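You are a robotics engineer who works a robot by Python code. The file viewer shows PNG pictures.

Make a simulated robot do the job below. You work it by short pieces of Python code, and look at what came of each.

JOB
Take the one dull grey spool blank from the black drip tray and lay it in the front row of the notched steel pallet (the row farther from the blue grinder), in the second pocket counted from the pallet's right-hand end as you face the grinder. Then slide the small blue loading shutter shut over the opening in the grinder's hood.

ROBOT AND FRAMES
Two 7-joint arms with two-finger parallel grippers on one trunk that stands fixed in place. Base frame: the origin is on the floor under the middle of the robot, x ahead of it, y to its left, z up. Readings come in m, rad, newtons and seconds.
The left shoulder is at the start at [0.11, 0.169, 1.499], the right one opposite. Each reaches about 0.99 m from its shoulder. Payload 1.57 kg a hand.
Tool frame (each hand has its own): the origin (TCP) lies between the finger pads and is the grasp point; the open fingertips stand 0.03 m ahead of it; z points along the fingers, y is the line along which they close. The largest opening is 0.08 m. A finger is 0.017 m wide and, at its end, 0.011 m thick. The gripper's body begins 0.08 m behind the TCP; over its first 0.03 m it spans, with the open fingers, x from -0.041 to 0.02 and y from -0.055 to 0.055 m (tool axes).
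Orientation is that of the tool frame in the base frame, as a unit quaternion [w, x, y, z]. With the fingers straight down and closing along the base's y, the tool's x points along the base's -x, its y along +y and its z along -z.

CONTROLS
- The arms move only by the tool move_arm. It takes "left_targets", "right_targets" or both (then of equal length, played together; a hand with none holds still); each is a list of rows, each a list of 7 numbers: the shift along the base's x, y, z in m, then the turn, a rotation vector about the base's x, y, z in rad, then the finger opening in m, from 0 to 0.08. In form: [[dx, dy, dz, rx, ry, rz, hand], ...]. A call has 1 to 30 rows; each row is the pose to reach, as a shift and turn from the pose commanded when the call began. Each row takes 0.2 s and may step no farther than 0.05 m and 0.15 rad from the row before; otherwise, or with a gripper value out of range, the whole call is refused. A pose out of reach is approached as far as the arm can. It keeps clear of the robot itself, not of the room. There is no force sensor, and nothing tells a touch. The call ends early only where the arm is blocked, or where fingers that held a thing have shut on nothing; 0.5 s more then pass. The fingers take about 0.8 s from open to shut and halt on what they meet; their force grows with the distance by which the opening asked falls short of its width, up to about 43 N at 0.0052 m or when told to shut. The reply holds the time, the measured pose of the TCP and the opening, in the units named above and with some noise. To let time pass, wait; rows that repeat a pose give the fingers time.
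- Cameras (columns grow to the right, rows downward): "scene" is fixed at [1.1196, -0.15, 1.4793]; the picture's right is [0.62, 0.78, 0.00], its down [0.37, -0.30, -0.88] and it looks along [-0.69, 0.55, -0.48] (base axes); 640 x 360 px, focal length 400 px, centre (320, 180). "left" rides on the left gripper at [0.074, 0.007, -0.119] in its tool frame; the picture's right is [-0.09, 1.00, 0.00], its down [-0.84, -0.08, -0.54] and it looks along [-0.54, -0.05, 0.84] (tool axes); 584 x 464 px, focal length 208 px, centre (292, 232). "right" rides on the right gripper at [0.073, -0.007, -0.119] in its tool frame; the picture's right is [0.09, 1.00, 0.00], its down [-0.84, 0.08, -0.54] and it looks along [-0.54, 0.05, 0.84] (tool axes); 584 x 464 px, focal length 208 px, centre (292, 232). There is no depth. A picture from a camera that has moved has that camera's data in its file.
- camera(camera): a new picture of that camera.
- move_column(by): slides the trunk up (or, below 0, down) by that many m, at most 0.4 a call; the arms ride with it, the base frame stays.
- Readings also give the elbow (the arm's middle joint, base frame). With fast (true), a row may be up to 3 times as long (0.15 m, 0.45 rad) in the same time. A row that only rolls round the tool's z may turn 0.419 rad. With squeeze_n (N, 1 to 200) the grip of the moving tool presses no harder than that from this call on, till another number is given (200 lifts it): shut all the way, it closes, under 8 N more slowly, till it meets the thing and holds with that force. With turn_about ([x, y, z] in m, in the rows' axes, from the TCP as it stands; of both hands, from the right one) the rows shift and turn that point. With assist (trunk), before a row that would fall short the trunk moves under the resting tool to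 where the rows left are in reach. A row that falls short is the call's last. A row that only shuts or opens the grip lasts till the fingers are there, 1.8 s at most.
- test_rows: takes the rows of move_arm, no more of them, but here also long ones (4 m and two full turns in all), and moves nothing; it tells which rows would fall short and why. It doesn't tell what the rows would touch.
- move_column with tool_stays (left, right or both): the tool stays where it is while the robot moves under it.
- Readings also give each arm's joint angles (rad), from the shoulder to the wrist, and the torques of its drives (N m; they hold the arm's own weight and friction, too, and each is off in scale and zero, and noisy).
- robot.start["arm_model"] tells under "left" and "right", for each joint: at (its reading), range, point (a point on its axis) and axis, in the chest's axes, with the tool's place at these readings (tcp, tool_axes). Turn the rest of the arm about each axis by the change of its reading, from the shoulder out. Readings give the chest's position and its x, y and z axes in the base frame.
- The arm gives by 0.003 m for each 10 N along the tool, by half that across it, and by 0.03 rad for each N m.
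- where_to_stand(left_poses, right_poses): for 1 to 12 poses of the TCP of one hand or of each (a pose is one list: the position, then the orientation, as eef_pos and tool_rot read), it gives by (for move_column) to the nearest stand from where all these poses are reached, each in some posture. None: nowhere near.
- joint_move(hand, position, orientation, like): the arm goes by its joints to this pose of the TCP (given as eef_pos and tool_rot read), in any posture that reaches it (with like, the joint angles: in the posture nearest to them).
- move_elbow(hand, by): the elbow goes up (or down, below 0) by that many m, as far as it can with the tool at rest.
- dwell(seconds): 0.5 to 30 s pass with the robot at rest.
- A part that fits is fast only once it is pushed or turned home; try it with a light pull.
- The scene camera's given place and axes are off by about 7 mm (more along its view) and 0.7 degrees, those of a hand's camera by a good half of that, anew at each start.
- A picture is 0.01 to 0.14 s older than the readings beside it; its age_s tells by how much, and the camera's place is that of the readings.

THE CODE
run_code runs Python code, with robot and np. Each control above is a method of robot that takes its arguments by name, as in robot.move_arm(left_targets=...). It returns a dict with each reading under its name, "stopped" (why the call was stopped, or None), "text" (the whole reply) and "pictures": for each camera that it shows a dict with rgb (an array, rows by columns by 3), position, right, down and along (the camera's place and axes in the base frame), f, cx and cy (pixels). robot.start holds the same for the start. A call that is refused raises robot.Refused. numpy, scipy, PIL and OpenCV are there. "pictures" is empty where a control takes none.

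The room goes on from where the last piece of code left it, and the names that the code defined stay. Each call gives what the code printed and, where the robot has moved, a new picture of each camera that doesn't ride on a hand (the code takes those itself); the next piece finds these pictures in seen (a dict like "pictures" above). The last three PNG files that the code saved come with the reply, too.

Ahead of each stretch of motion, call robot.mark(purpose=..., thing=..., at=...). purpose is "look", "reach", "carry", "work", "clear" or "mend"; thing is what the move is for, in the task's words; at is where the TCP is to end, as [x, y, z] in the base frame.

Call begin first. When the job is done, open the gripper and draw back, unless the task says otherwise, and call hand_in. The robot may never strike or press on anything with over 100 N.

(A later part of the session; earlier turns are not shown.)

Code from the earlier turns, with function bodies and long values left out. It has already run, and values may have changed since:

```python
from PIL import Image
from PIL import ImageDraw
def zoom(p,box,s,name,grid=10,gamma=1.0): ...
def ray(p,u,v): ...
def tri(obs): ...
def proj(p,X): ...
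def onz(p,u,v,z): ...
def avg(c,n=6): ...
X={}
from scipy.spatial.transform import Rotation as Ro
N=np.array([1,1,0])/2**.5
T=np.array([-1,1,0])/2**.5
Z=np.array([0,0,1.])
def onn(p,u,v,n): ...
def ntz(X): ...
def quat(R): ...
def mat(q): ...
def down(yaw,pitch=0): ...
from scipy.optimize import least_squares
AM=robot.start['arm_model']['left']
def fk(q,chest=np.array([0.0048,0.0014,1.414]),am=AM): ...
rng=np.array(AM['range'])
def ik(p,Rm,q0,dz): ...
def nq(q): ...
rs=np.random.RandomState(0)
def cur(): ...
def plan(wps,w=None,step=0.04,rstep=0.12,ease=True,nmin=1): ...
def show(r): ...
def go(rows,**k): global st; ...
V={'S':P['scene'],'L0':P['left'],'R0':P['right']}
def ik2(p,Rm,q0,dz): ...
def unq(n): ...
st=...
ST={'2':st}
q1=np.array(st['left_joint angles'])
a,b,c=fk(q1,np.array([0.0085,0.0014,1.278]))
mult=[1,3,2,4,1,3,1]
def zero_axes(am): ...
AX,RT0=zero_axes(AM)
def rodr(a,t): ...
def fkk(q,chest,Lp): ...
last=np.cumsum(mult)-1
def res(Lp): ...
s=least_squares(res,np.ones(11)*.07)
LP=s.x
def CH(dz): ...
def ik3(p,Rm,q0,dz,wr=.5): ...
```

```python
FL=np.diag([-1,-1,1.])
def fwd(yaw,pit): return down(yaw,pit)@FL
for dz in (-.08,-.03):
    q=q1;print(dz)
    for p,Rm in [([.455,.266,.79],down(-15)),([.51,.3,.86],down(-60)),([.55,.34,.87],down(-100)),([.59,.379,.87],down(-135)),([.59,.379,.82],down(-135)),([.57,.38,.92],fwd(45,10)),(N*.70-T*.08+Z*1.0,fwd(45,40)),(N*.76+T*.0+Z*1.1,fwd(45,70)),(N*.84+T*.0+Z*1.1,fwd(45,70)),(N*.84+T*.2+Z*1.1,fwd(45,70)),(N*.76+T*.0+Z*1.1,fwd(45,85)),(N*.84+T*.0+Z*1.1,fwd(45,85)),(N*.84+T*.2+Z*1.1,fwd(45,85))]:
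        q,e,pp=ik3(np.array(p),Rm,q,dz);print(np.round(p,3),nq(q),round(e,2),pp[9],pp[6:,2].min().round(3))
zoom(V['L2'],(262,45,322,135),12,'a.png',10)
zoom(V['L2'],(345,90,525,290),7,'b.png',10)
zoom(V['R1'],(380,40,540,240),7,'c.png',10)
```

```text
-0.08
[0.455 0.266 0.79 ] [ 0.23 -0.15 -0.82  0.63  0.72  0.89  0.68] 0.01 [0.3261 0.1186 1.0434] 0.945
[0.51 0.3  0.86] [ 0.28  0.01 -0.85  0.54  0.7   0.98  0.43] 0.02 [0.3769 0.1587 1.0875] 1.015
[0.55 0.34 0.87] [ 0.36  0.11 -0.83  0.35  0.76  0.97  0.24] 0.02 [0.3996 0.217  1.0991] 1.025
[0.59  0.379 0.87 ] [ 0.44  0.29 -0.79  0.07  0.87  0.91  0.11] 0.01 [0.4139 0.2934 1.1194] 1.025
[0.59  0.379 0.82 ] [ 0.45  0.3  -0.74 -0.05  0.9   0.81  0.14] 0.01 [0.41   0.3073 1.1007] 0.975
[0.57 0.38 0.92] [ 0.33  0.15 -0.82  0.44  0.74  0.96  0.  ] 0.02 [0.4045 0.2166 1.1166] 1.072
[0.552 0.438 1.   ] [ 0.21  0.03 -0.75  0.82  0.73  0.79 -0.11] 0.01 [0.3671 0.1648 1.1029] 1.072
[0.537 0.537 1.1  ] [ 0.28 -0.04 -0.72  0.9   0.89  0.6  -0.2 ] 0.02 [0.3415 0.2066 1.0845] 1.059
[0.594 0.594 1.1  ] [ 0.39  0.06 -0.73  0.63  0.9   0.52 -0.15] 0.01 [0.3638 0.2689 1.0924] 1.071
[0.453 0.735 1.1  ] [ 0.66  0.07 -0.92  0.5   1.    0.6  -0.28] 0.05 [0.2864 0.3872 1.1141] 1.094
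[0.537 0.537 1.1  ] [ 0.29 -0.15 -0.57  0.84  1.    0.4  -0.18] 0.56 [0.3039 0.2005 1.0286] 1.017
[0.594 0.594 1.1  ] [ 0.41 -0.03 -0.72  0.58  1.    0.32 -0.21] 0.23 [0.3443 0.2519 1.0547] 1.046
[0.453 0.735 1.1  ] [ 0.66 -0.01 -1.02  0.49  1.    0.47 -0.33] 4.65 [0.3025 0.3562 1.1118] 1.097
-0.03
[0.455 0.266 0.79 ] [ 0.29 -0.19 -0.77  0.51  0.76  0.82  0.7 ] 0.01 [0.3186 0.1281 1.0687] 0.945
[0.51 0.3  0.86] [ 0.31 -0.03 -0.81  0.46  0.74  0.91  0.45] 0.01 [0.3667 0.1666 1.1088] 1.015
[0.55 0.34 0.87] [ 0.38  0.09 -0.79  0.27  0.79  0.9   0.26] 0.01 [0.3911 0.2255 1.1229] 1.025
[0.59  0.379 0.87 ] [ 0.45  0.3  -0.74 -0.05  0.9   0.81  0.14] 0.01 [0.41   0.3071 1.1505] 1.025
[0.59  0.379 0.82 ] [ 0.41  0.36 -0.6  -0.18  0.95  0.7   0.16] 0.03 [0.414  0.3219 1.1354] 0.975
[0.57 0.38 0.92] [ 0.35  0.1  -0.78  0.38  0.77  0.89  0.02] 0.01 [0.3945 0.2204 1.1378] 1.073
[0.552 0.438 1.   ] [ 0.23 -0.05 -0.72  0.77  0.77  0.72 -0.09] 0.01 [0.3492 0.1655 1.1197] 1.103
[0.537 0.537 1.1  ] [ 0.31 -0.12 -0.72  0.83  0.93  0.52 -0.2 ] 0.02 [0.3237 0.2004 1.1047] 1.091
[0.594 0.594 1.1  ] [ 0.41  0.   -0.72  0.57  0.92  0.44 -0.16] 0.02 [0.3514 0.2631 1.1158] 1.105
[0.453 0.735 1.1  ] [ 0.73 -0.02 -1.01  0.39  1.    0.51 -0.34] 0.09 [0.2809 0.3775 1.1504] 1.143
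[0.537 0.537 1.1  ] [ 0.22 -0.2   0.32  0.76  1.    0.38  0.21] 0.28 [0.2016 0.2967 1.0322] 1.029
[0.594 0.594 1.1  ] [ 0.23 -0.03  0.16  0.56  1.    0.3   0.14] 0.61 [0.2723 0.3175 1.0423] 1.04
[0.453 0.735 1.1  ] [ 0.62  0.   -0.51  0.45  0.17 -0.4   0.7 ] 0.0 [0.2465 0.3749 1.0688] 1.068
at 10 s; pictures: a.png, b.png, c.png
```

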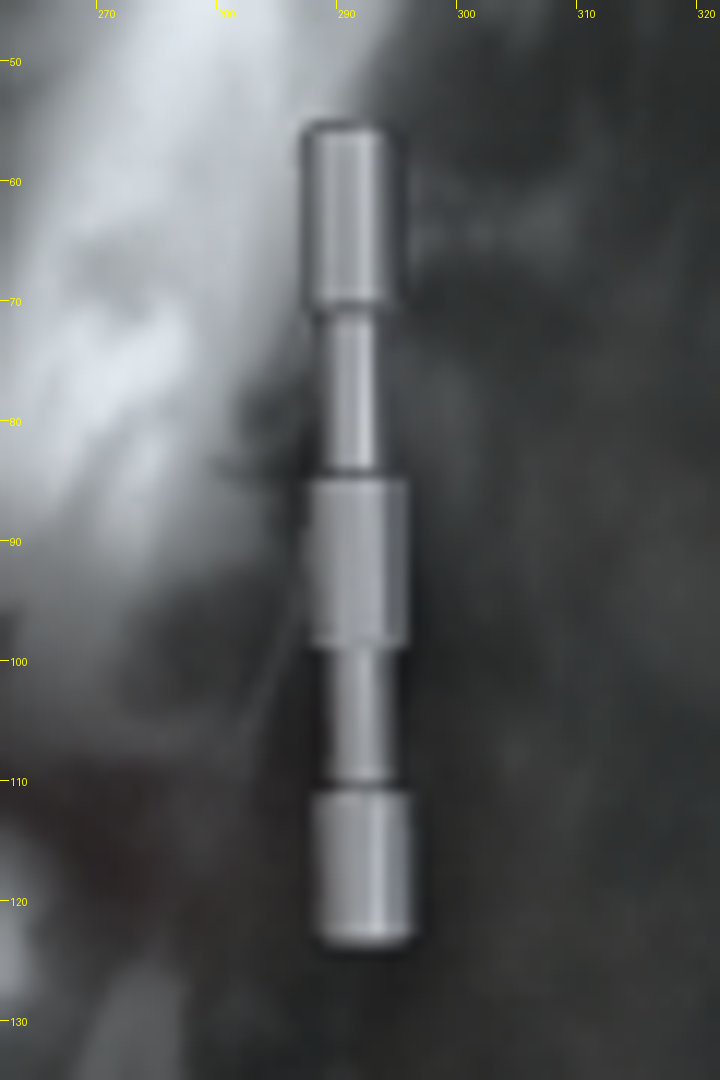

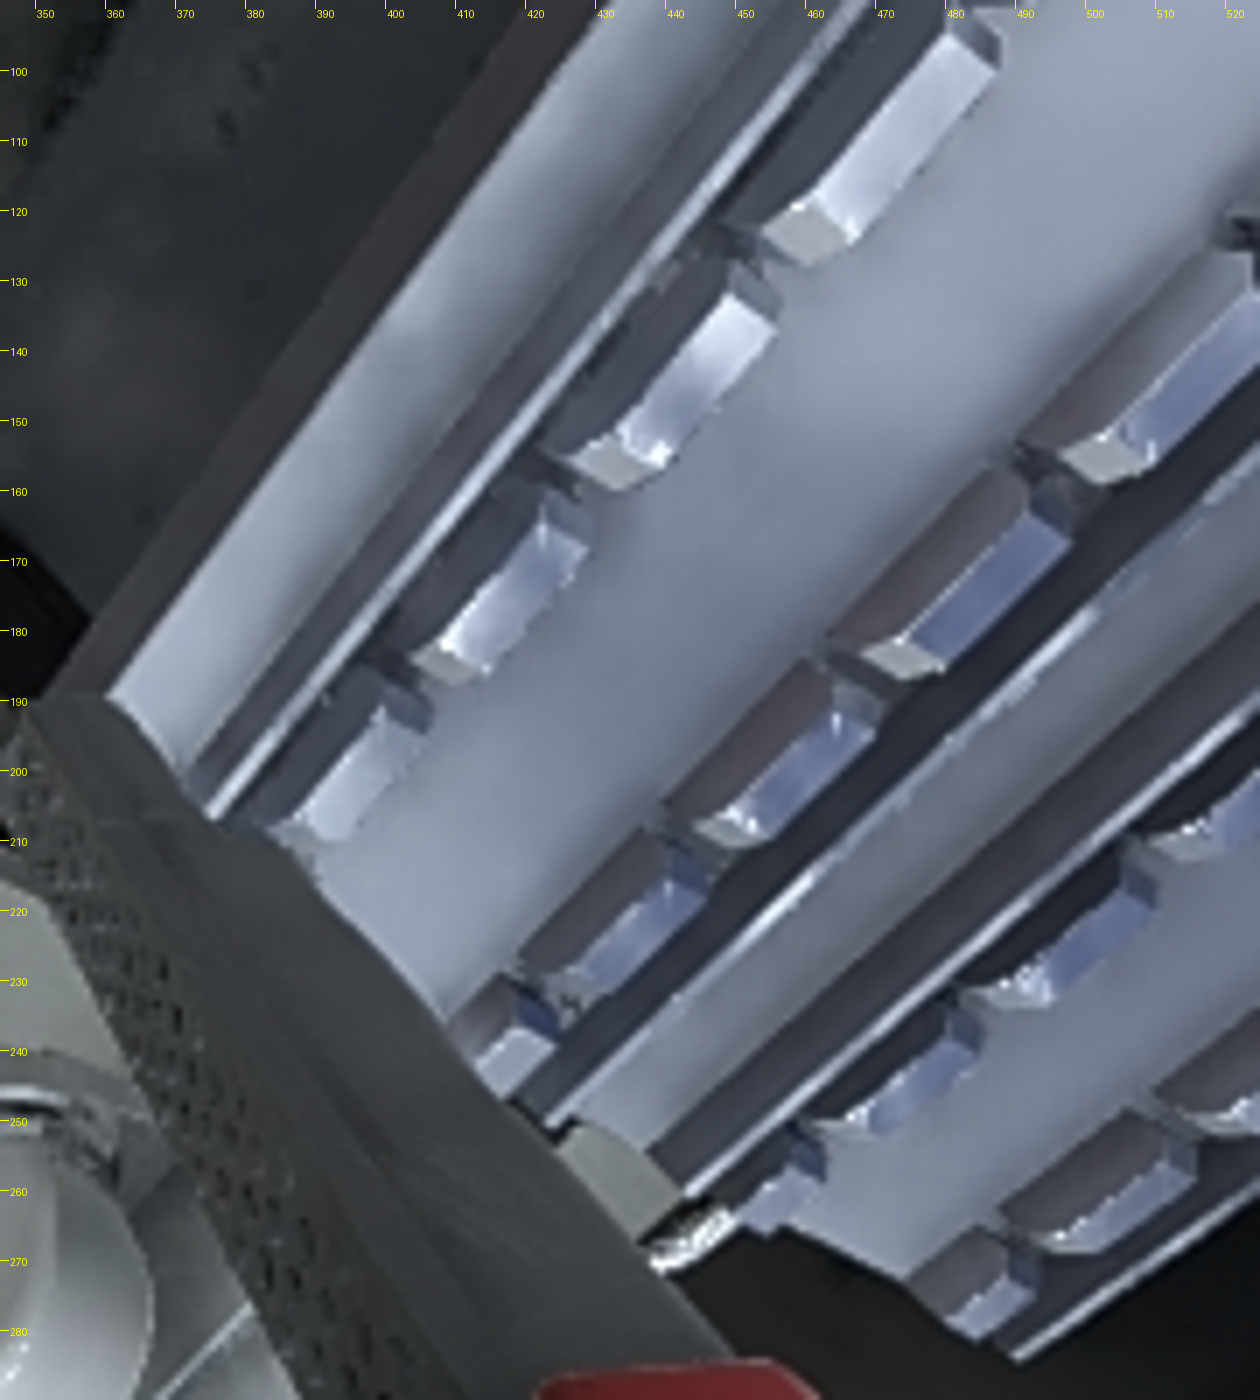

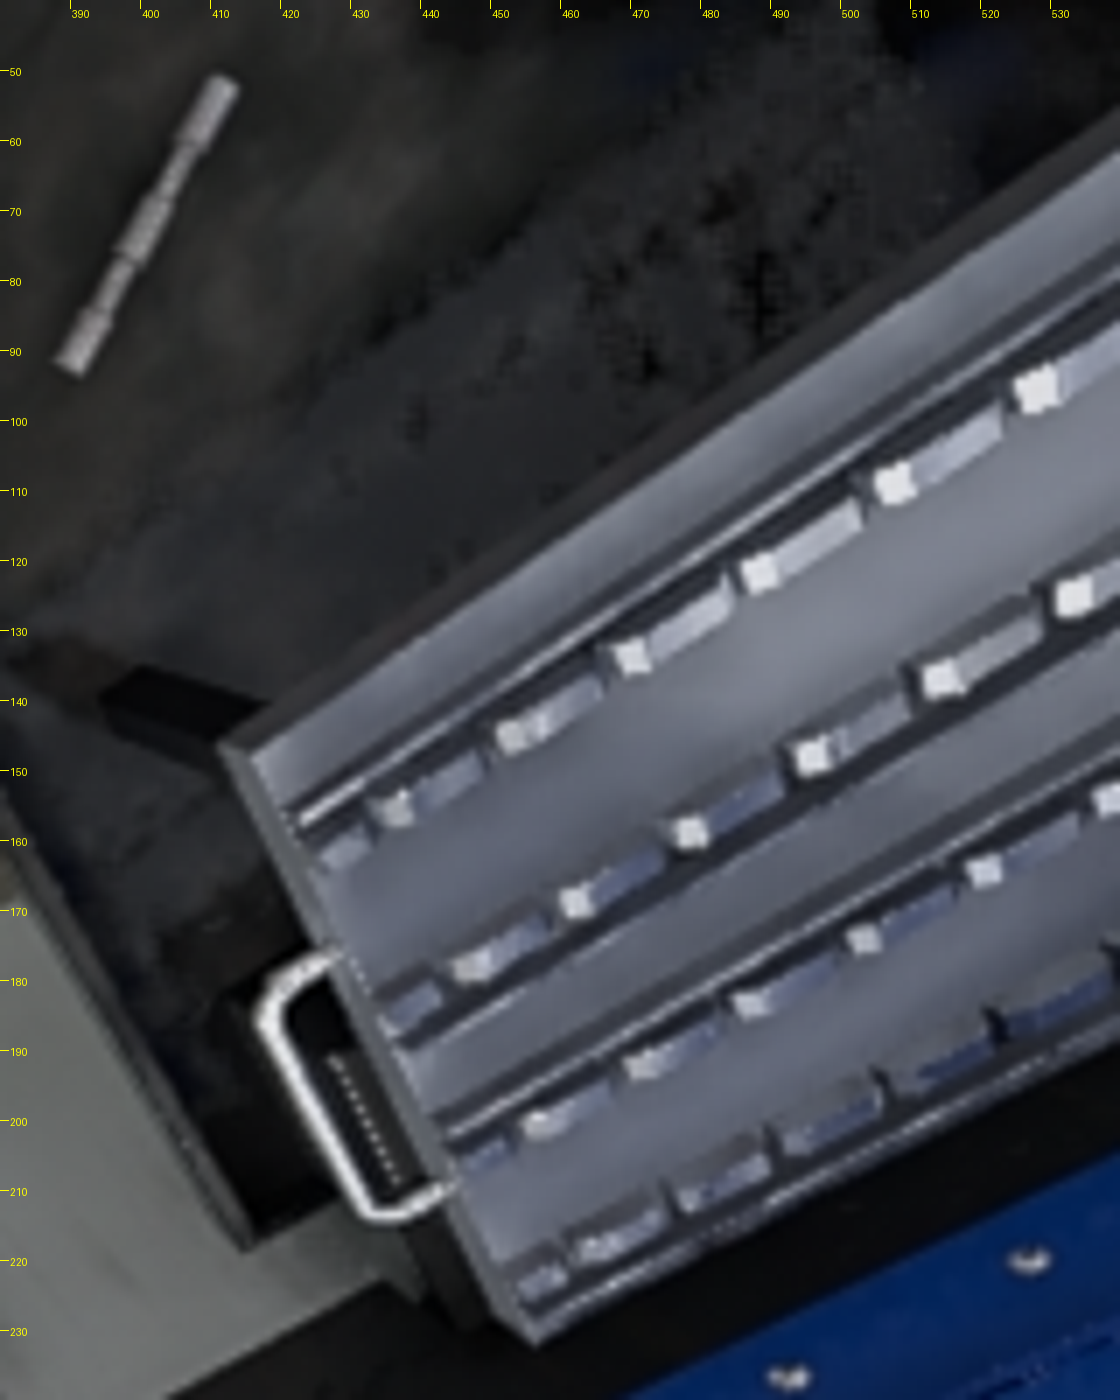

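```python
def mosaic(items,name,cols=4,h=15,s=10,gamma=.8):
    W=2*h*s;im=Image.new('RGB',(W*cols,W*((len(items)+cols-1)//cols)))
    for i,(lab,p,uv) in enumerate(items):
        u,v=int(round(uv[0])),int(round(uv[1]));H_,W_=p['rgb'].shape[:2]
        u=min(max(u,h),W_-h);v=min(max(v,h),H_-h)
        t=zoom(p,(u-h,v-h,u+h,v+h),s,'tmp.jpg',5,gamma);d=ImageDraw.Draw(t);d.text((W//2,W-14),lab,fill=(0,255,0))
        x,y=(uv[0]-u+h)*s,(uv[1]-v+h)*s;d.line([(x-5,y),(x+5,y)],fill=(255,0,0));d.line([(x,y-5),(x,y+5)],fill=(255,0,0))
        im.paste(t,((i%cols)*W,(i//cols)*W))
    im.save(name)
def over(p,box,s,name,Xs,grid=10,gamma=.7,lines=()):
    im=zoom(p,box,s,name,grid,gamma);d=ImageDraw.Draw(im)
    f=lambda X_:tuple((proj(p,X_)-box[:2])*s)
    for X_ in Xs:
        x,y=f(X_);d.ellipse([x-3,y-3,x+3,y+3],outline=(255,0,0))
    for ln in lines: d.line([f(a) for a in ln],fill=(0,255,0))
    im.save(name)
p2,R2=cur()
tips=[p2+R2@np.array([x,y,z]) for x in(-.0085,.0085) for y in (-.051,-.04,.04,.051) for z in (.03,)]
over(V['L2'],(180,170,400,270),6,'a.png',tips)
over(V['S2'],(260,225,330,290),14,'b.png',tips)
items=[]
for k in ['scr1','scr2','scr3','scr4','tray_fr','pal_fr']:
    for v in ['L1','R1','L2']:
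        uv=proj(V[v],X[k])
        if 0<uv[0]<584: items.append((k+' '+v,V[v],uv))
mosaic(items,'c.png')
```

```text
at 10 s; pictures: a.png, b.png, c.png
```

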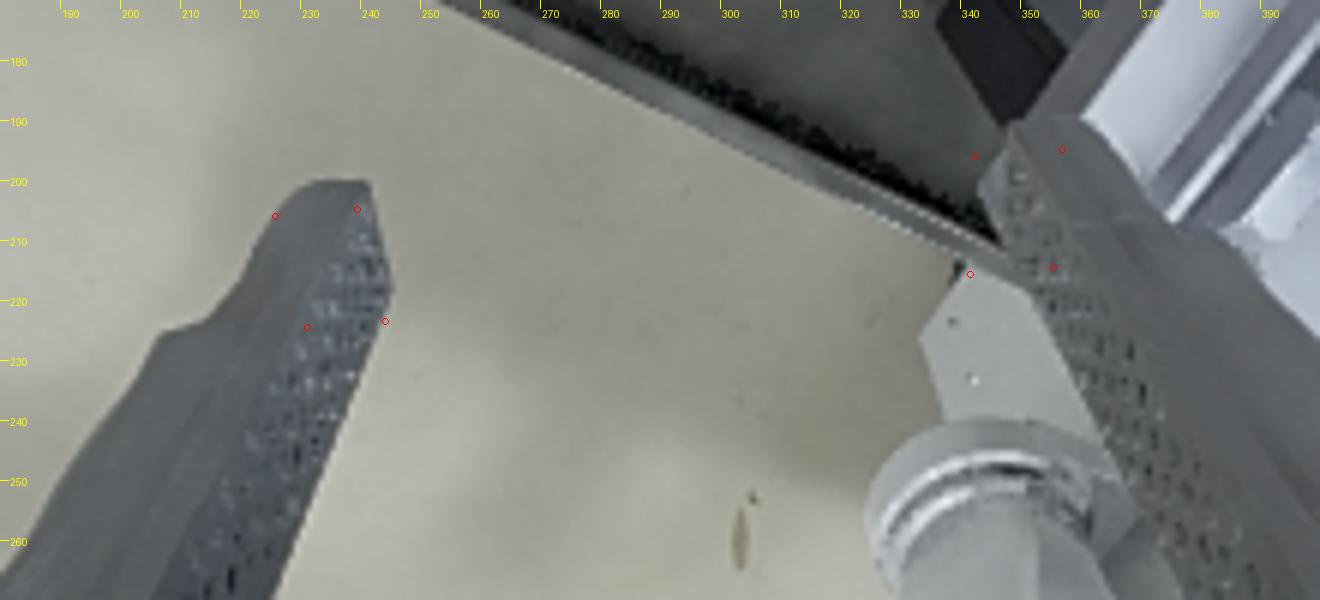

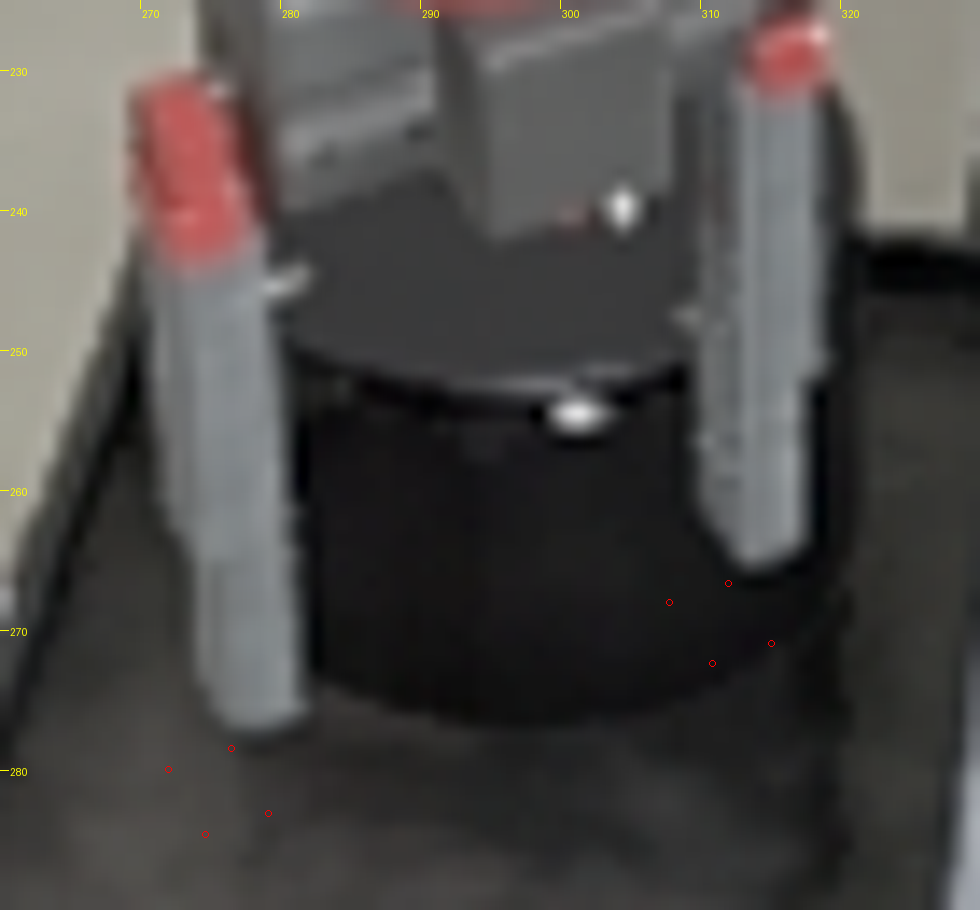

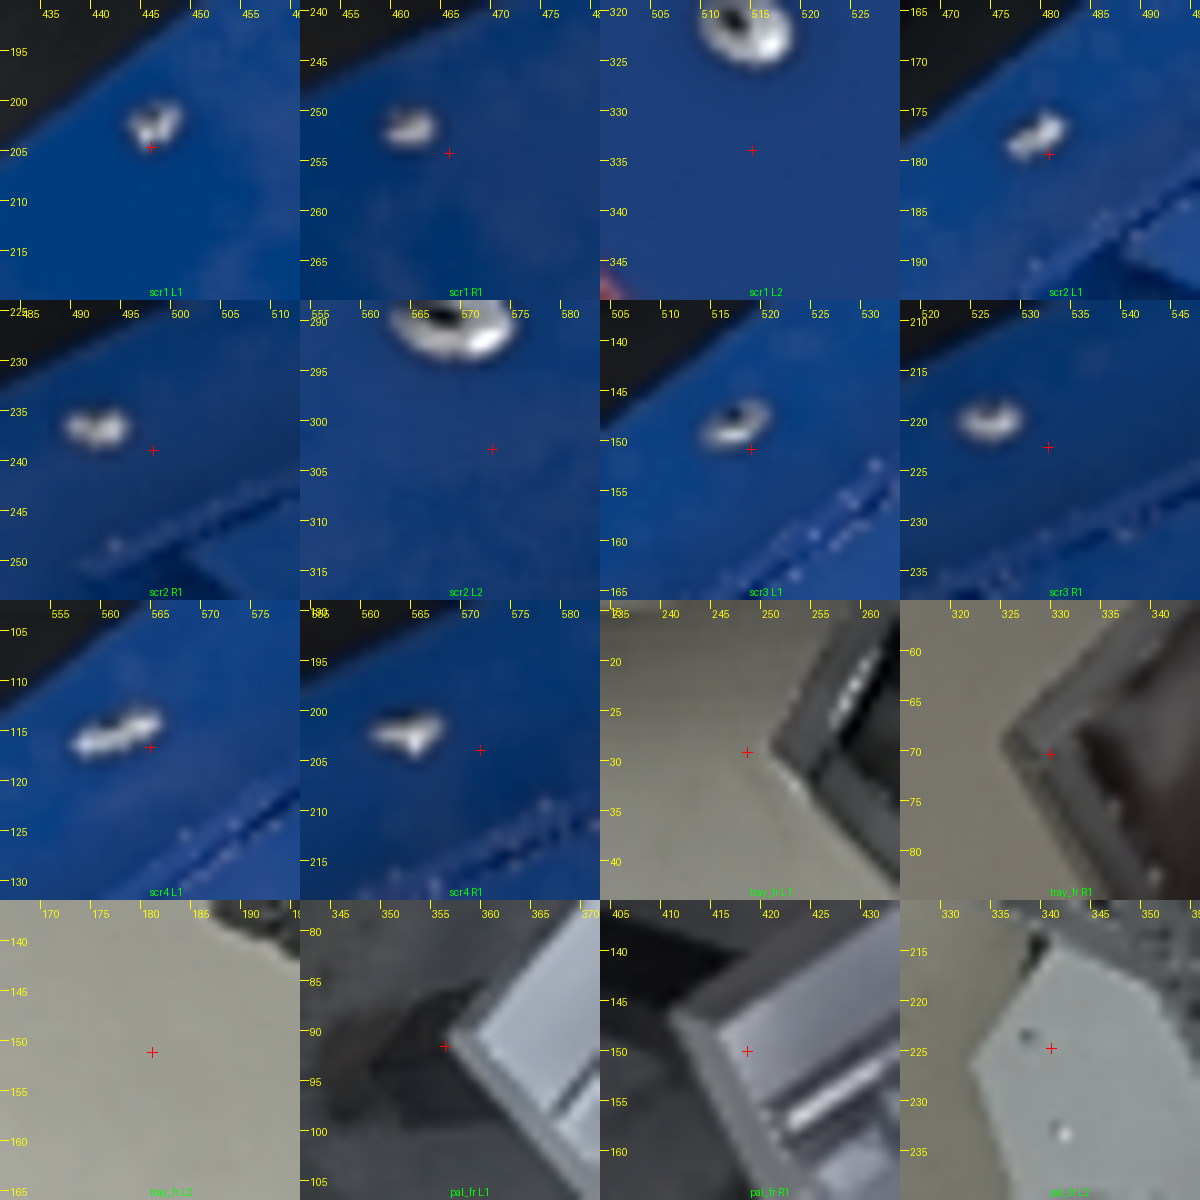

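```python
OBS={
'pal_fr':{'S':(327.3,296.5),'L0':(344,92.3),'R0':(390,137.7),'L1':(358.7,90),'R1':(415.5,148)},
'pal_br':{'S':(441.5,305.5),'L0':(410,166),'R0':(428.7,209.7),'R1':(456.5,232.5)},
'sp1':{'S':(284.3,297),'L0':(329.2,10),'R0':(388.6,60),'R1':(412.3,51.5),'L2':(291.2,55.2)},
'sp2':{'S':(293.7,317.5),'L0':(321.2,51.5),'R0':(372.2,93.3),'R1':(389.7,92.7),'L2':(292.4,123.3)},
'scr1':{'S':(454.7,298.7),'L0':(415.3,182.5),'R0':(432,225),'L1':(446.3,202.2),'R1':(462,251.7),'L2':(514.5,321.5)},
'scr2':{'S':(450.3,276.5),'L0':(440.3,161),'R0':(457,211.5),'L1':(479.6,177.3),'R1':(492.7,236.6),'L2':(569.2,290)},
'scr3':{'S':(444.6,258),'L0':(467.3,137.7),'R0':(483.4,197.5),'L1':(517.6,148.2),'R1':(527,220)},
'scr4':{'S':(440.6,240.5),'L0':(498.3,111.3),'R0':(512,181),'L1':(561.6,115),'R1':(564.8,202)},
'scr5':{'S':(437.5,225),'L0':(533,82),'R0':(543.5,163.7)},
'scr6':{'S':(434,211),'L0':(573,47.7),'R0':(576,146)},
'n1a':{'S':(343.7,287.3),'L0':(364,95),'R0':(407.5,144),'R1':(436.6,155.3)},
'n2a':{'S':(344.5,277.8),'L0':(374.5,82),'R1':(453,145),'L2':(409.5,184.7)},
'n3a':{'S':(345,269),'L0':(387,67.5),'R0':(432.5,126),'R1':(470.3,133.7),'L2':(433.3,156)},
'n4a':{'S':(346,260.5),'L0':(400.3,52),'R0':(446,116.3),'R1':(488.6,121.9),'L2':(460.7,123.3)},
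'n5a':{'S':(346.8,252.7),'L0':(413.3,36),'R0':(460,106.5),'R1':(507.7,109)},
'n6a':{'S':(347,245),'L0':(428,18.5),'R0':(475,96),'R1':(528,95.4)},
'n1b':{'S':(369,289.3),'R1':(447.3,178),'L2':(424.5,230.5)},
'n2b':{'S':(369.3,280),'L0':(391.5,102),'R0':(429,154.5),'R1':(462.3,168.7),'L2':(449.3,208.3)},
'n3b':{'S':(369.3,270.8),'R0':(441.5,146),'R1':(478.5,158.7),'L2':(473.8,184)},
'n4b':{'S':(369.4,262.4),'L0':(416.5,75),'R0':(454.3,138),'R1':(496,148),'L2':(502.7,155.3)},
'n5b':{'S':(369.5,254.3),'R0':(467.7,128.7),'R1':(514.5,137)},
'n7b':{'S':(370,239.5),'L0':(459.5,28),'R0':(496.7,109.4)},
}
KN=[('L2',p2+R2@np.array(a),b,1.0) for a,b in [((.0085,-.04,.03),(241.7,200)),((-.0085,-.04,.03),(245.5,218)),((.0085,.04,.03),(348.3,190.3))]]
KN+=[('S',p2+R2@np.array(a),b,.7) for a,b in [((-.0085,-.04,.03),(282,275.8)),((-.0085,-.051,.03),(277.5,277.4)),((-.0085,.04,.03),(313.4,265.6)),((-.0085,.051,.03),(317.7,264.2)),((.0085,.04,.03),(310,261))]]
def adj(p,d):
    C=np.array([p['right'],p['down'],p['along']]).T
    U,_,Wt=np.linalg.svd(C);C=U@Wt
    C2=C@Ro.from_rotvec(d[3:]).as_matrix();q=dict(p)
    q['position']=p['position']+C@d[:3];q['right'],q['down'],q['along']=C2.T;return q
def BA(verbose=True):
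    global C,XB,MNT
    views=sorted({v for o in OBS.values() for v in o}|{k[0] for k in KN});names=list(OBS)
    gi={'S':0,'L':1,'R':2}
    x0=np.r_[np.zeros(18+6*len(views)),np.concatenate([tri([(V[v],*uv) for v,uv in OBS[k].items()])[0] for k in names])]
    sm=np.array([[.005,.005,.008,.009,.009,.009],[.003,.003,.004,.005,.005,.005],[.003,.003,.004,.005,.005,.005]])
    sv=np.array([.0004]*3+[.0012]*3)
    def cams(x): return {v:adj(V[v],x[6*gi[v[0]]:6*gi[v[0]]+6]+(0 if v[0]=='S' else x[18+6*i:24+6*i])) for i,v in enumerate(views)}
    def f(x):
        c=cams(x);Xs=x[18+6*len(views):].reshape(-1,3);r=[]
        for k,X_ in zip(names,Xs):
            for v,uv in OBS[k].items(): r.append((proj(c[v],X_)-uv)/.5)
        for v,X_,uv,s in KN: r.append((proj(c[v],X_)-uv)/s)
        return np.concatenate(r+[x[:18]/sm.ravel(),(x[18:18+6*len(views)].reshape(-1,6)/sv).ravel()])
    s=least_squares(f,x0,loss='soft_l1',f_scale=2,x_scale=.001)
    MNT={k:s.x[6*i:6*i+6] for k,i in gi.items()}
    C={v:adj(V[v],MNT[v[0]]) for v in V};C.update(cams(s.x))
    XB=dict(zip(names,s.x[18+6*len(views):].reshape(-1,3)))
    sd=np.sqrt(np.diag(np.linalg.inv(s.jac.T@s.jac)))[18+6*len(views):].reshape(-1,3)
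    print(MNT,'cost',s.cost,len(s.fun)-len(s.x))
    if verbose:
      for k,d in zip(names,sd): print(k,XB[k],ntz(XB[k])[:2],'sd',d,{v:round(float(np.linalg.norm(proj(C[v],XB[k])-uv)),1) for v,uv in OBS[k].items()})
      print([(v,np.round(proj(C[v],X_)-uv,1).tolist()) for v,X_,uv,s_ in KN])
BA()
def tipsof(p,Rm,w=.08): return [np.array(p)+Rm@np.array([x,y,.03]) for x in(-.0085,.0085) for y in (-w/2-.011,-w/2,w/2,w/2+.011)]
s0=robot.start
over(C['S'],(150,130,340,195),7,'a.png',tipsof(s0['left_eef_pos'],mat(s0['left_tool_rot']))+tipsof(s0['right_eef_pos'],mat(s0['right_tool_rot'])))
over(C['R2'],(190,80,450,240),5,'b.png',tipsof(p2,R2)+tipsof(st['right_eef_pos'],mat(st['right_tool_rot'])))
over(C['L0'],(100,90,400,240),4,'c.png',tipsof(s0['left_eef_pos'],mat(s0['left_tool_rot']))+tipsof(s0['right_eef_pos'],mat(s0['right_tool_rot'])))
```

```text
{'S': array([-0.0034,  0.0017, -0.0022, -0.0147, -0.002 , -0.0008]), 'L': array([-0.0033,  0.005 ,  0.0024,  0.0103,  0.0043,  0.0013]), 'R': array([ 0.0011,  0.0013, -0.001 ,  0.0061,  0.0048, -0.0007])} cost 38.14736500809471 142
pal_fr [0.5789 0.2979 0.7622] [ 0.62   -0.1987] sd [0.0008 0.0011 0.002 ] {'S': 0.2, 'L0': 0.4, 'R0': 0.6, 'L1': 0.2, 'R1': 0.1}
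pal_br [0.7685 0.4889 0.7643] [ 0.8891 -0.1977] sd [0.0014 0.0019 0.0023] {'S': 0.2, 'L0': 0.5, 'R0': 0.1, 'R1': 0.3}
sp1 [0.4054 0.2845 0.6316] [ 0.4878 -0.0855] sd [0.001  0.001  0.0026] {'S': 0.3, 'L0': 0.4, 'R0': 0.2, 'R1': 0.3, 'L2': 0.2}
sp2 [0.482  0.2624 0.6312] [ 0.5264 -0.1553] sd [0.0009 0.0009 0.0022] {'S': 0.1, 'L0': 0.3, 'R0': 0.2, 'R1': 0.2, 'L2': 0.1}
scr1 [0.7977 0.4872 0.8101] [ 0.9086 -0.2196] sd [0.0014 0.0014 0.0017] {'S': 0.2, 'L0': 0.4, 'R0': 0.3, 'L1': 0.3, 'R1': 0.1, 'L2': 0.2}
scr2 [0.7482 0.5382 0.8094] [ 0.9096 -0.1484] sd [0.0014 0.0015 0.0017] {'S': 0.5, 'L0': 0.3, 'R0': 0.3, 'L1': 0.2, 'R1': 0.4, 'L2': 0.2}
scr3 [0.6975 0.5874 0.8097] [ 0.9086 -0.0778] sd [0.0014 0.0022 0.0024] {'S': 0.6, 'L0': 0.2, 'R0': 0.7, 'L1': 0.2, 'R1': 0.2}
scr4 [0.6474 0.6374 0.8097] [ 0.9085 -0.007 ] sd [0.0015 0.0024 0.0025] {'S': 0.2, 'L0': 0.2, 'R0': 0.6, 'L1': 0.3, 'R1': 0.3}
scr5 [0.5972 0.689  0.8089] [0.9095 0.065 ] sd [0.0016 0.003  0.0033] {'S': 0.2, 'L0': 0.6, 'R0': 0.8}
scr6 [0.5475 0.7371 0.8103] [0.9084 0.134 ] sd [0.0018 0.0036 0.0036] {'S': 0.4, 'L0': 0.5, 'R0': 0.7}
n1a [0.5878 0.3428 0.7718] [ 0.6581 -0.1732] sd [0.0009 0.0013 0.002 ] {'S': 0.2, 'L0': 0.4, 'R0': 0.1, 'R1': 0.4}
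n2a [0.565  0.3661 0.7725] [ 0.6584 -0.1406] sd [0.0008 0.001  0.0015] {'S': 0.3, 'L0': 0.9, 'R1': 0.3, 'L2': 0.4}
n3a [0.5414 0.3895 0.7722] [ 0.6582 -0.1075] sd [0.0008 0.0011 0.0016] {'S': 0.5, 'L0': 0.5, 'R0': 0.4, 'R1': 0.1, 'L2': 0.4}
n4a [0.5181 0.4126 0.7726] [ 0.6581 -0.0746] sd [0.0008 0.0012 0.0017] {'S': 0.2, 'L0': 0.2, 'R0': 0.4, 'R1': 0.1, 'L2': 0.1}
n5a [0.4948 0.4353 0.7726] [ 0.6577 -0.0421] sd [0.001  0.0017 0.0023] {'S': 0.2, 'L0': 0.0, 'R0': 0.3, 'R1': 0.2}
n6a [0.4712 0.4582 0.773 ] [ 0.6572 -0.0092] sd [0.0011 0.0018 0.0024] {'S': 0.1, 'L0': 0.3, 'R0': 0.3, 'R1': 0.1}
n1b [0.6308 0.3839 0.7732] [ 0.7175 -0.1746] sd [0.0011 0.0012 0.0015] {'S': 0.7, 'R1': 1.4, 'L2': 0.8}
n2b [0.6083 0.4099 0.7723] [ 0.72   -0.1403] sd [0.0009 0.0011 0.0015] {'S': 0.2, 'L0': 0.3, 'R0': 0.2, 'R1': 0.0, 'L2': 0.1}
n3b [0.5849 0.4324 0.773 ] [ 0.7193 -0.1079] sd [0.001  0.0012 0.0016] {'S': 0.1, 'R0': 0.4, 'R1': 0.2, 'L2': 0.1}
n4b [0.5617 0.4563 0.7724] [ 0.7199 -0.0746] sd [0.001  0.0013 0.0016] {'S': 0.1, 'L0': 0.2, 'R0': 0.4, 'R1': 0.0, 'L2': 0.1}
n5b [0.5386 0.4792 0.7732] [ 0.7197 -0.0421] sd [0.0011 0.002  0.0025] {'S': 0.1, 'R0': 0.2, 'R1': 0.2}
n7b [0.4914 0.5274 0.7712] [0.7203 0.0255] sd [0.0013 0.0022 0.0031] {'S': 0.2, 'L0': 0.4, 'R0': 0.5}
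[('L2', [0.5, -0.4]), ('L2', [1.3, 0.9]), ('L2', [-1.6, 0.2]), ('S', [-0.4, 0.0]), ('S', [-0.4, -0.1]), ('S', [-0.3, -0.3]), ('S', [-0.4, -0.3]), ('S', [0.1, 0.0])]
at 10 s; pictures: a.png, b.png, c.png
```

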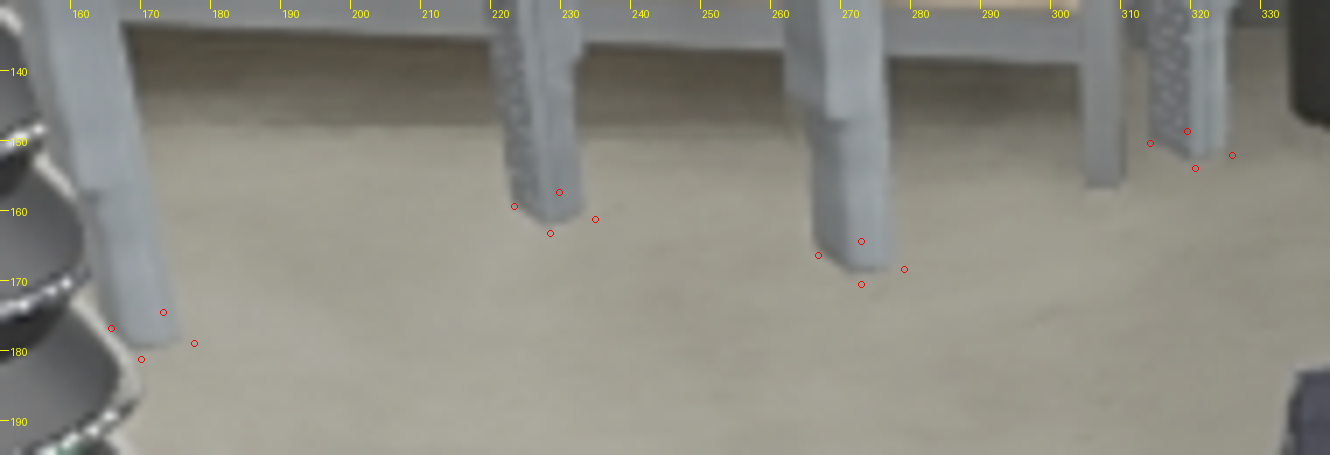

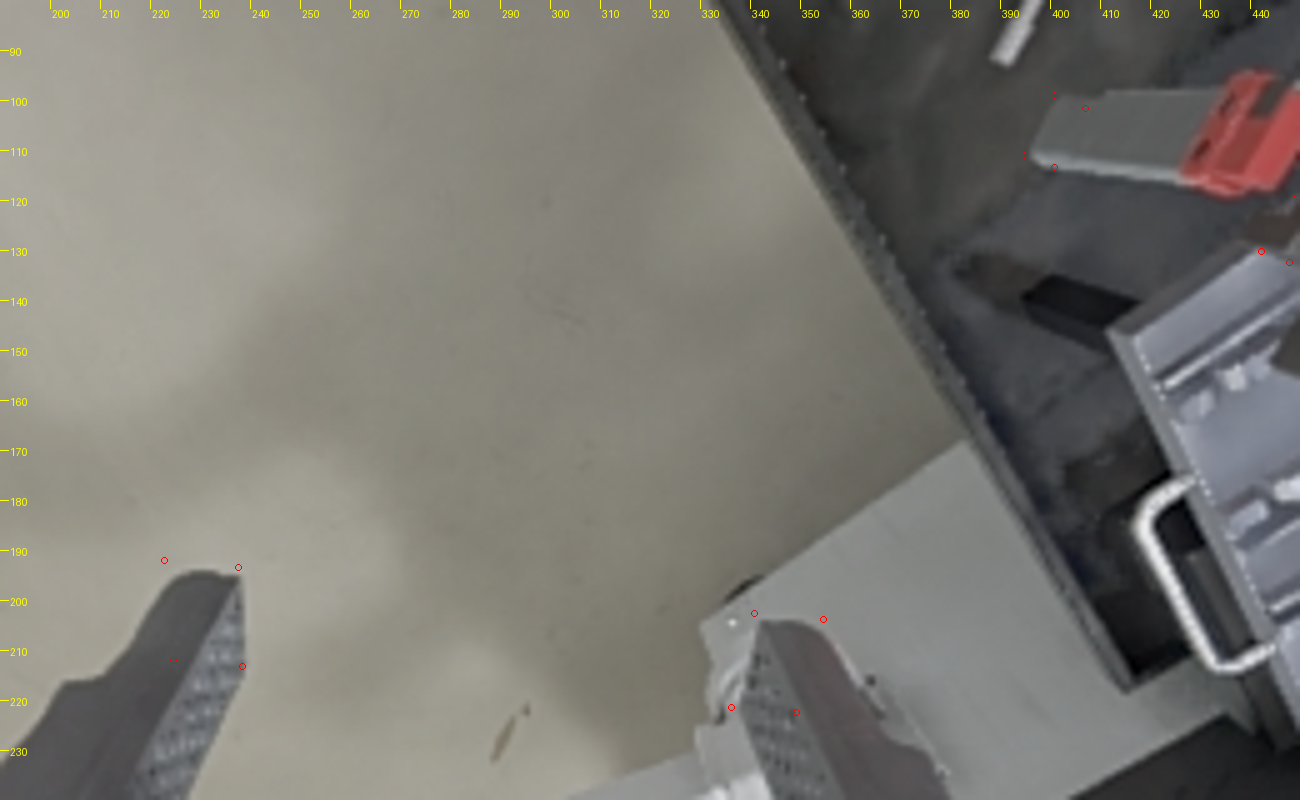

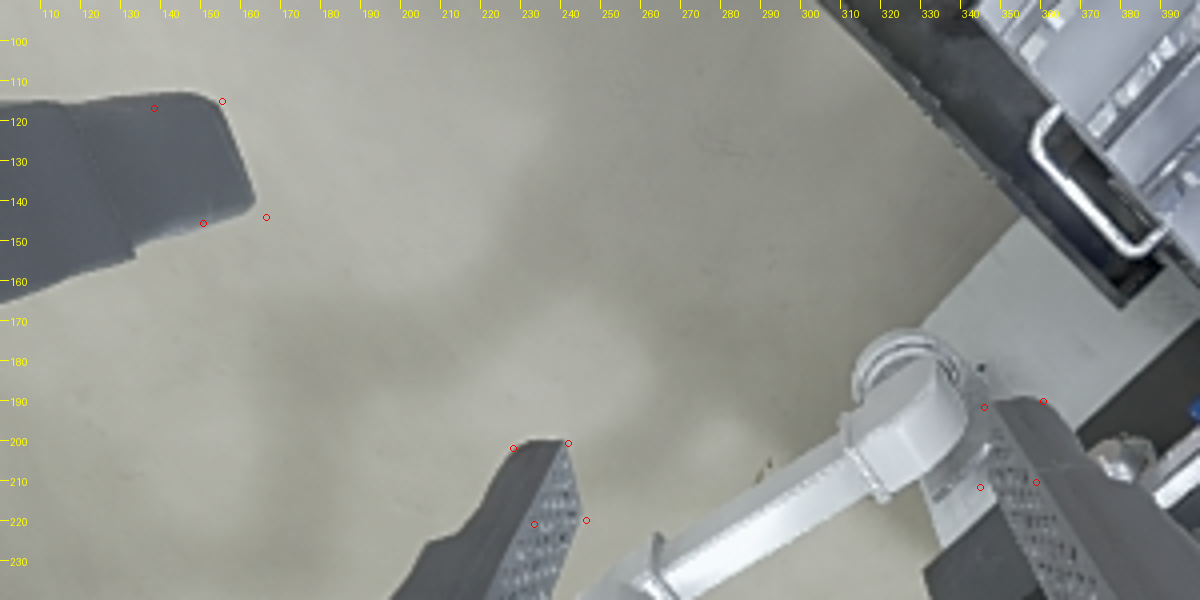

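```python
rows=plan([([.475,.264,.79],down(-15)),([.4437,.2735,.71],down(-16.1))],(0.075,0.036))
t=robot.test_rows(left_targets=rows)['text'];print(len(rows),t)
rows2=plan([([.475,.264,.79],down(-15)),([.4437,.2735,.71],down(-16.1)),([.4437,.2735,.655],down(-16.1))],.036)
t2=robot.test_rows(left_targets=rows2)['text'];print(t2)
if 'every row' in t and 'every row' in t2:
    robot.mark(purpose='reach',thing='dull grey spool blank',at=[0.4437,0.2735,0.657])
    go(rows);ST['3']=st
    V['L3']=avg('left');V['S3']=avg('scene');V['R3']=avg('right')
    for v in ('L3','S3','R3'): C[v]=adj(V[v],MNT[v[0]])
    p3,R3=cur()
    over(C['L3'],(220,70,370,240),7,'a.png',[XB['sp1'],XB['sp2']]+tipsof(p3,R3,st['left_width']))
    over(C['S3'],(240,230,340,340),9,'b.png',[XB['sp1'],XB['sp2']]+tipsof(p3,R3,st['left_width']))
    zoom(V['L3'],(0,0,584,464),2,'c.png',50)
```

```text
6 every row is in reach
every row is in reach
{'stopped': None, 'clock': 12.9, 'left_eef_pos': [0.4422, 0.2725, 0.7095], 'left_tool_rot': [0.0, 0.135, 0.991, 0.0], 'left_width': 0.0358, 'left_joint torques': [0.53, 6.94, -3.66, 2.0, 0.04, 0.03, -0.1], 'chest position': [0.0042, 0.0002, 1.2835]} [ 0.28 -0.2  -0.84  0.58  0.73  0.83  0.66]
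at 13 s; pictures: scene, a.png, b.png, c.png
```

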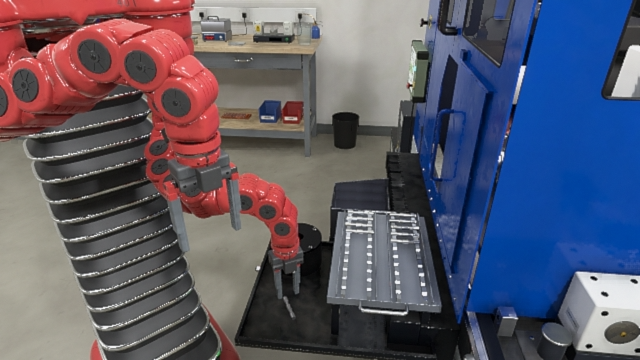

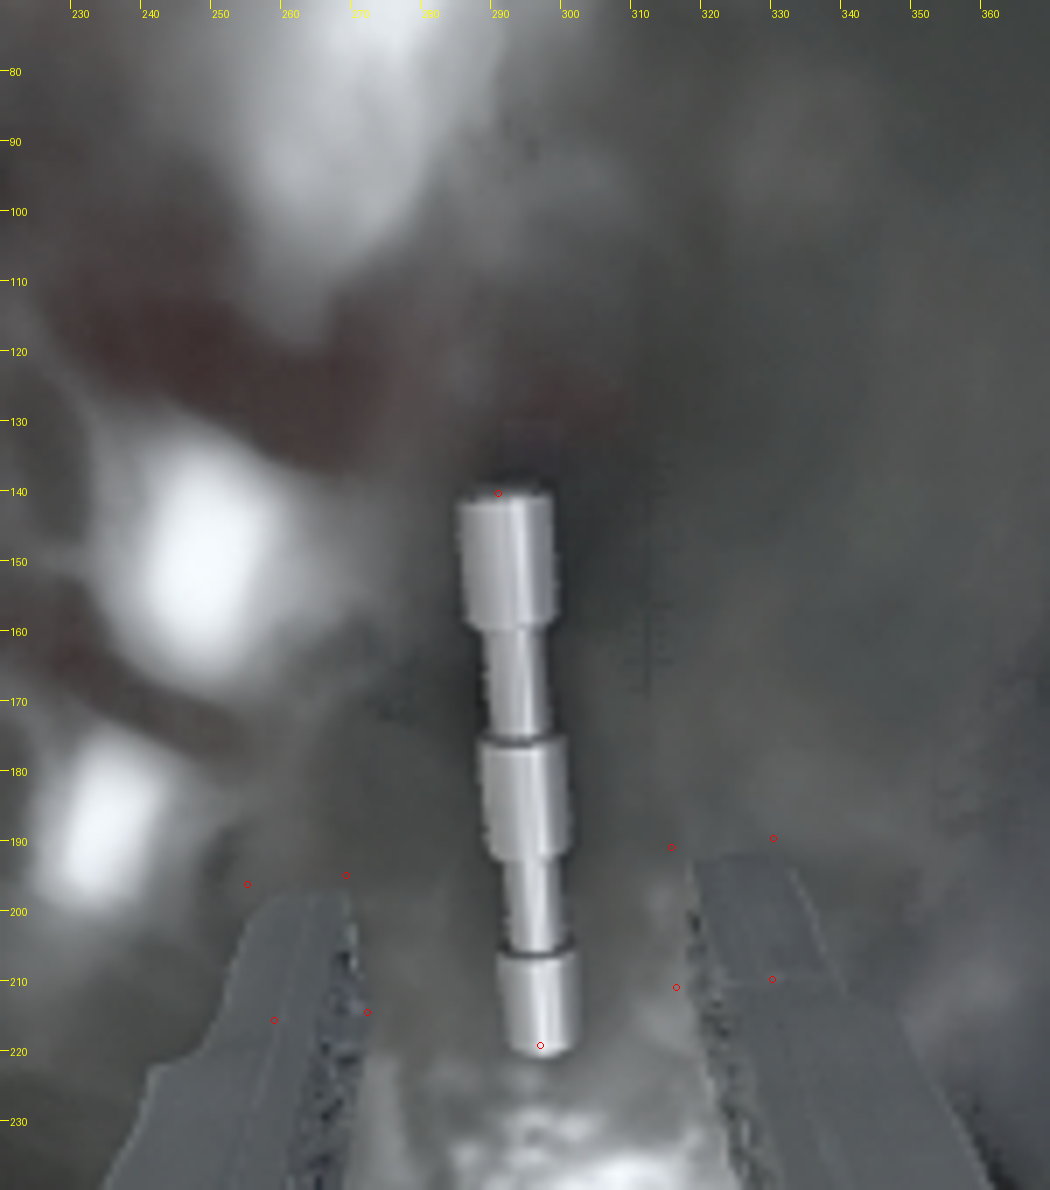

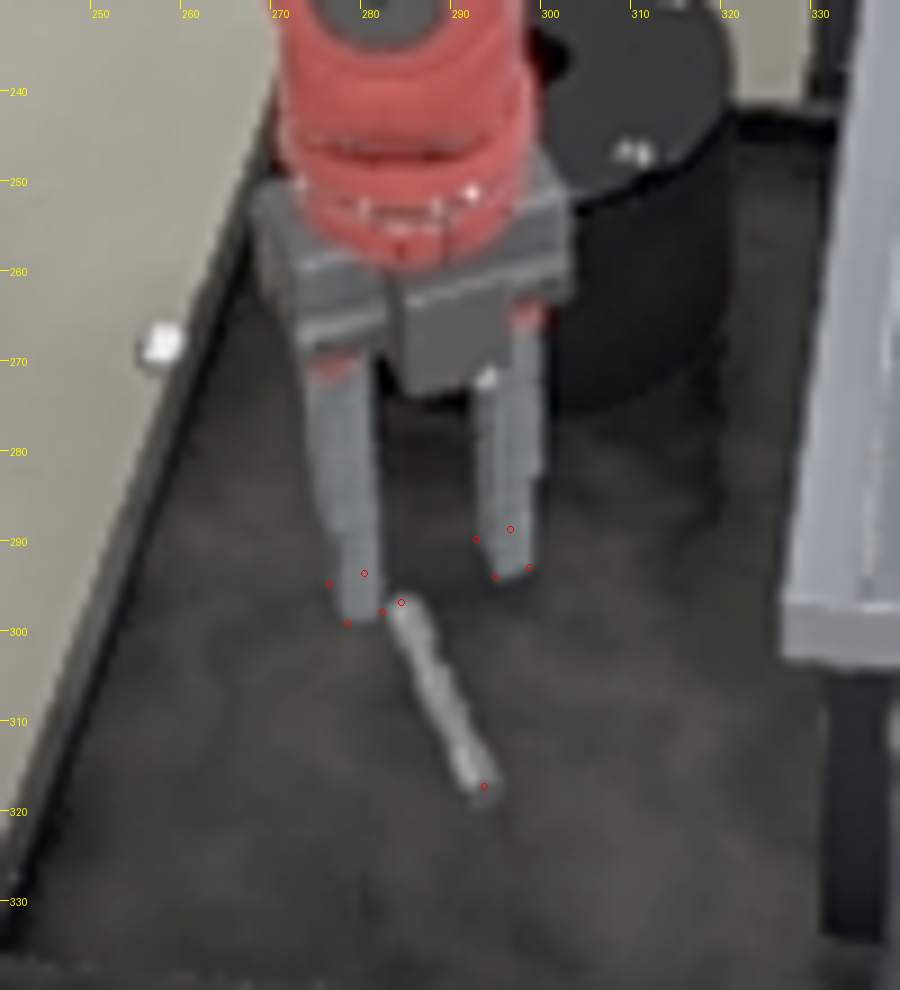

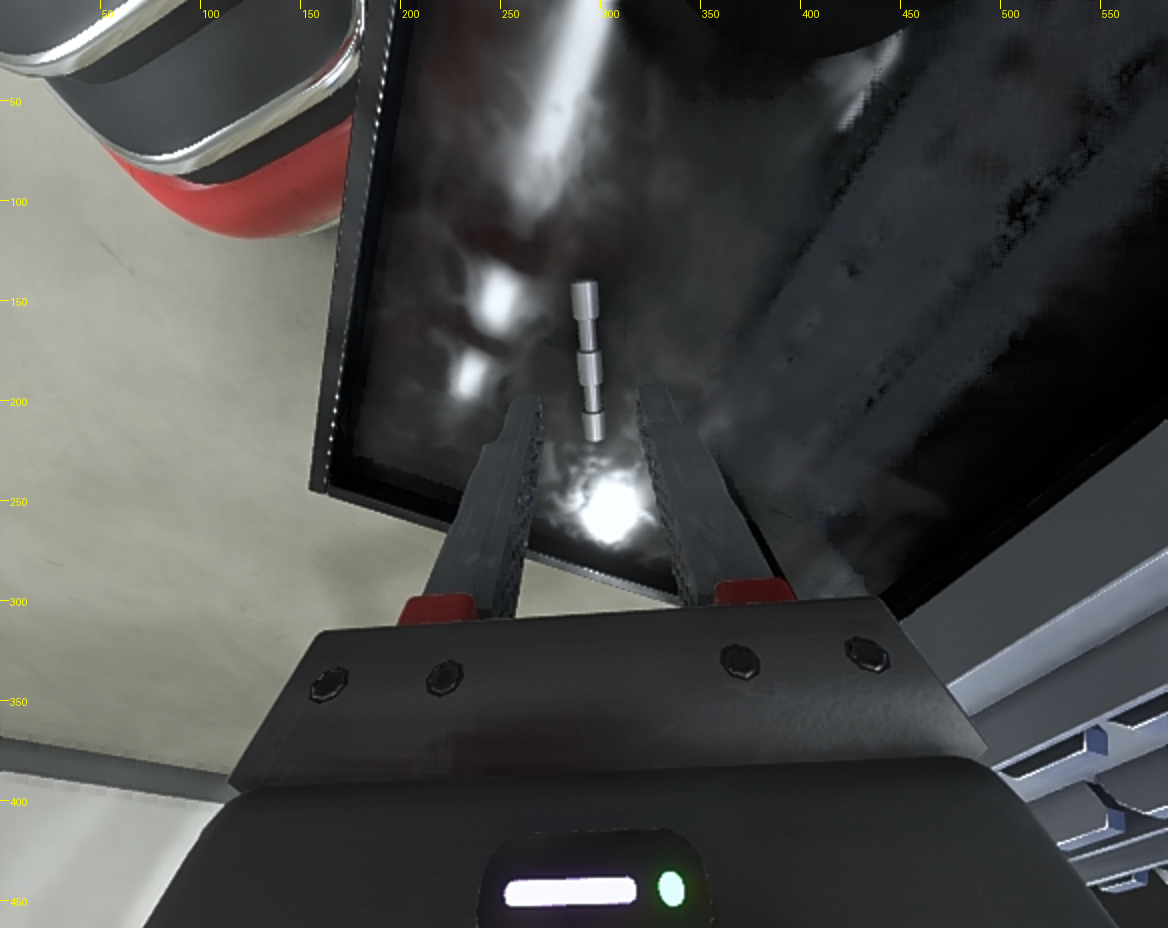

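```python
def meas(n=8):
    rr=[robot.camera(camera='left') for i in range(n)]
    ps=np.array([r['left_eef_pos'] for r in rr]);Rm=Ro.from_matrix([mat(r['left_tool_rot']) for r in rr]).mean().as_matrix()
    return ps.mean(0),Rm,ps.std(0)
p3,R3,sd=meas();print(p3,sd,R3)
OBS['sp1']['L3']=(292.0,140.3);OBS['sp2']['L3']=(297.3,218.3)
OBS['sp2']['L2']=(292.4,123.2)
KN=KN[3:]
KN+=[('L2',p2+R2@np.array(a),b,1.0) for a,b in [((.008,-.0408,.029),(241.7,200)),((-.008,-.0408,.029),(245.5,218)),((.008,.0408,.029),(348.3,190.3))]]
KN+=[('L3',p3+R3@np.array(a),b,1.0) for a,b in [((.008,-.0187,.029),(269.7,197.2)),((.008,.0187,.029),(318.6,192.7))]]
BA()
c=(XB['sp1']+XB['sp2'])/2;d=XB['sp2']-XB['sp1'];print(c,np.linalg.norm(d),np.degrees(np.arctan2(d[1],d[0])))
print('dia',np.linalg.norm(onz(C['L3'],288.6,183.5,c[2])-onz(C['L3'],301.3,182.5,c[2])))
```

```text
Traceback (most recent call last):
  File "code20", line 6, in <module>
    p3,R3,sd=meas();print(p3,sd,R3)
             ~~~~^^
  File "code20", line 4, in meas
    ps=np.array([r['left_eef_pos'] for r in rr]);Rm=Ro.from_matrix([mat(r['left_tool_rot']) for r in rr]).mean().as_matrix()
                 ~^^^^^^^^^^^^^^^^
KeyError: 'left_eef_pos'
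at 13 s; pictures: none, as the robot has not moved
```

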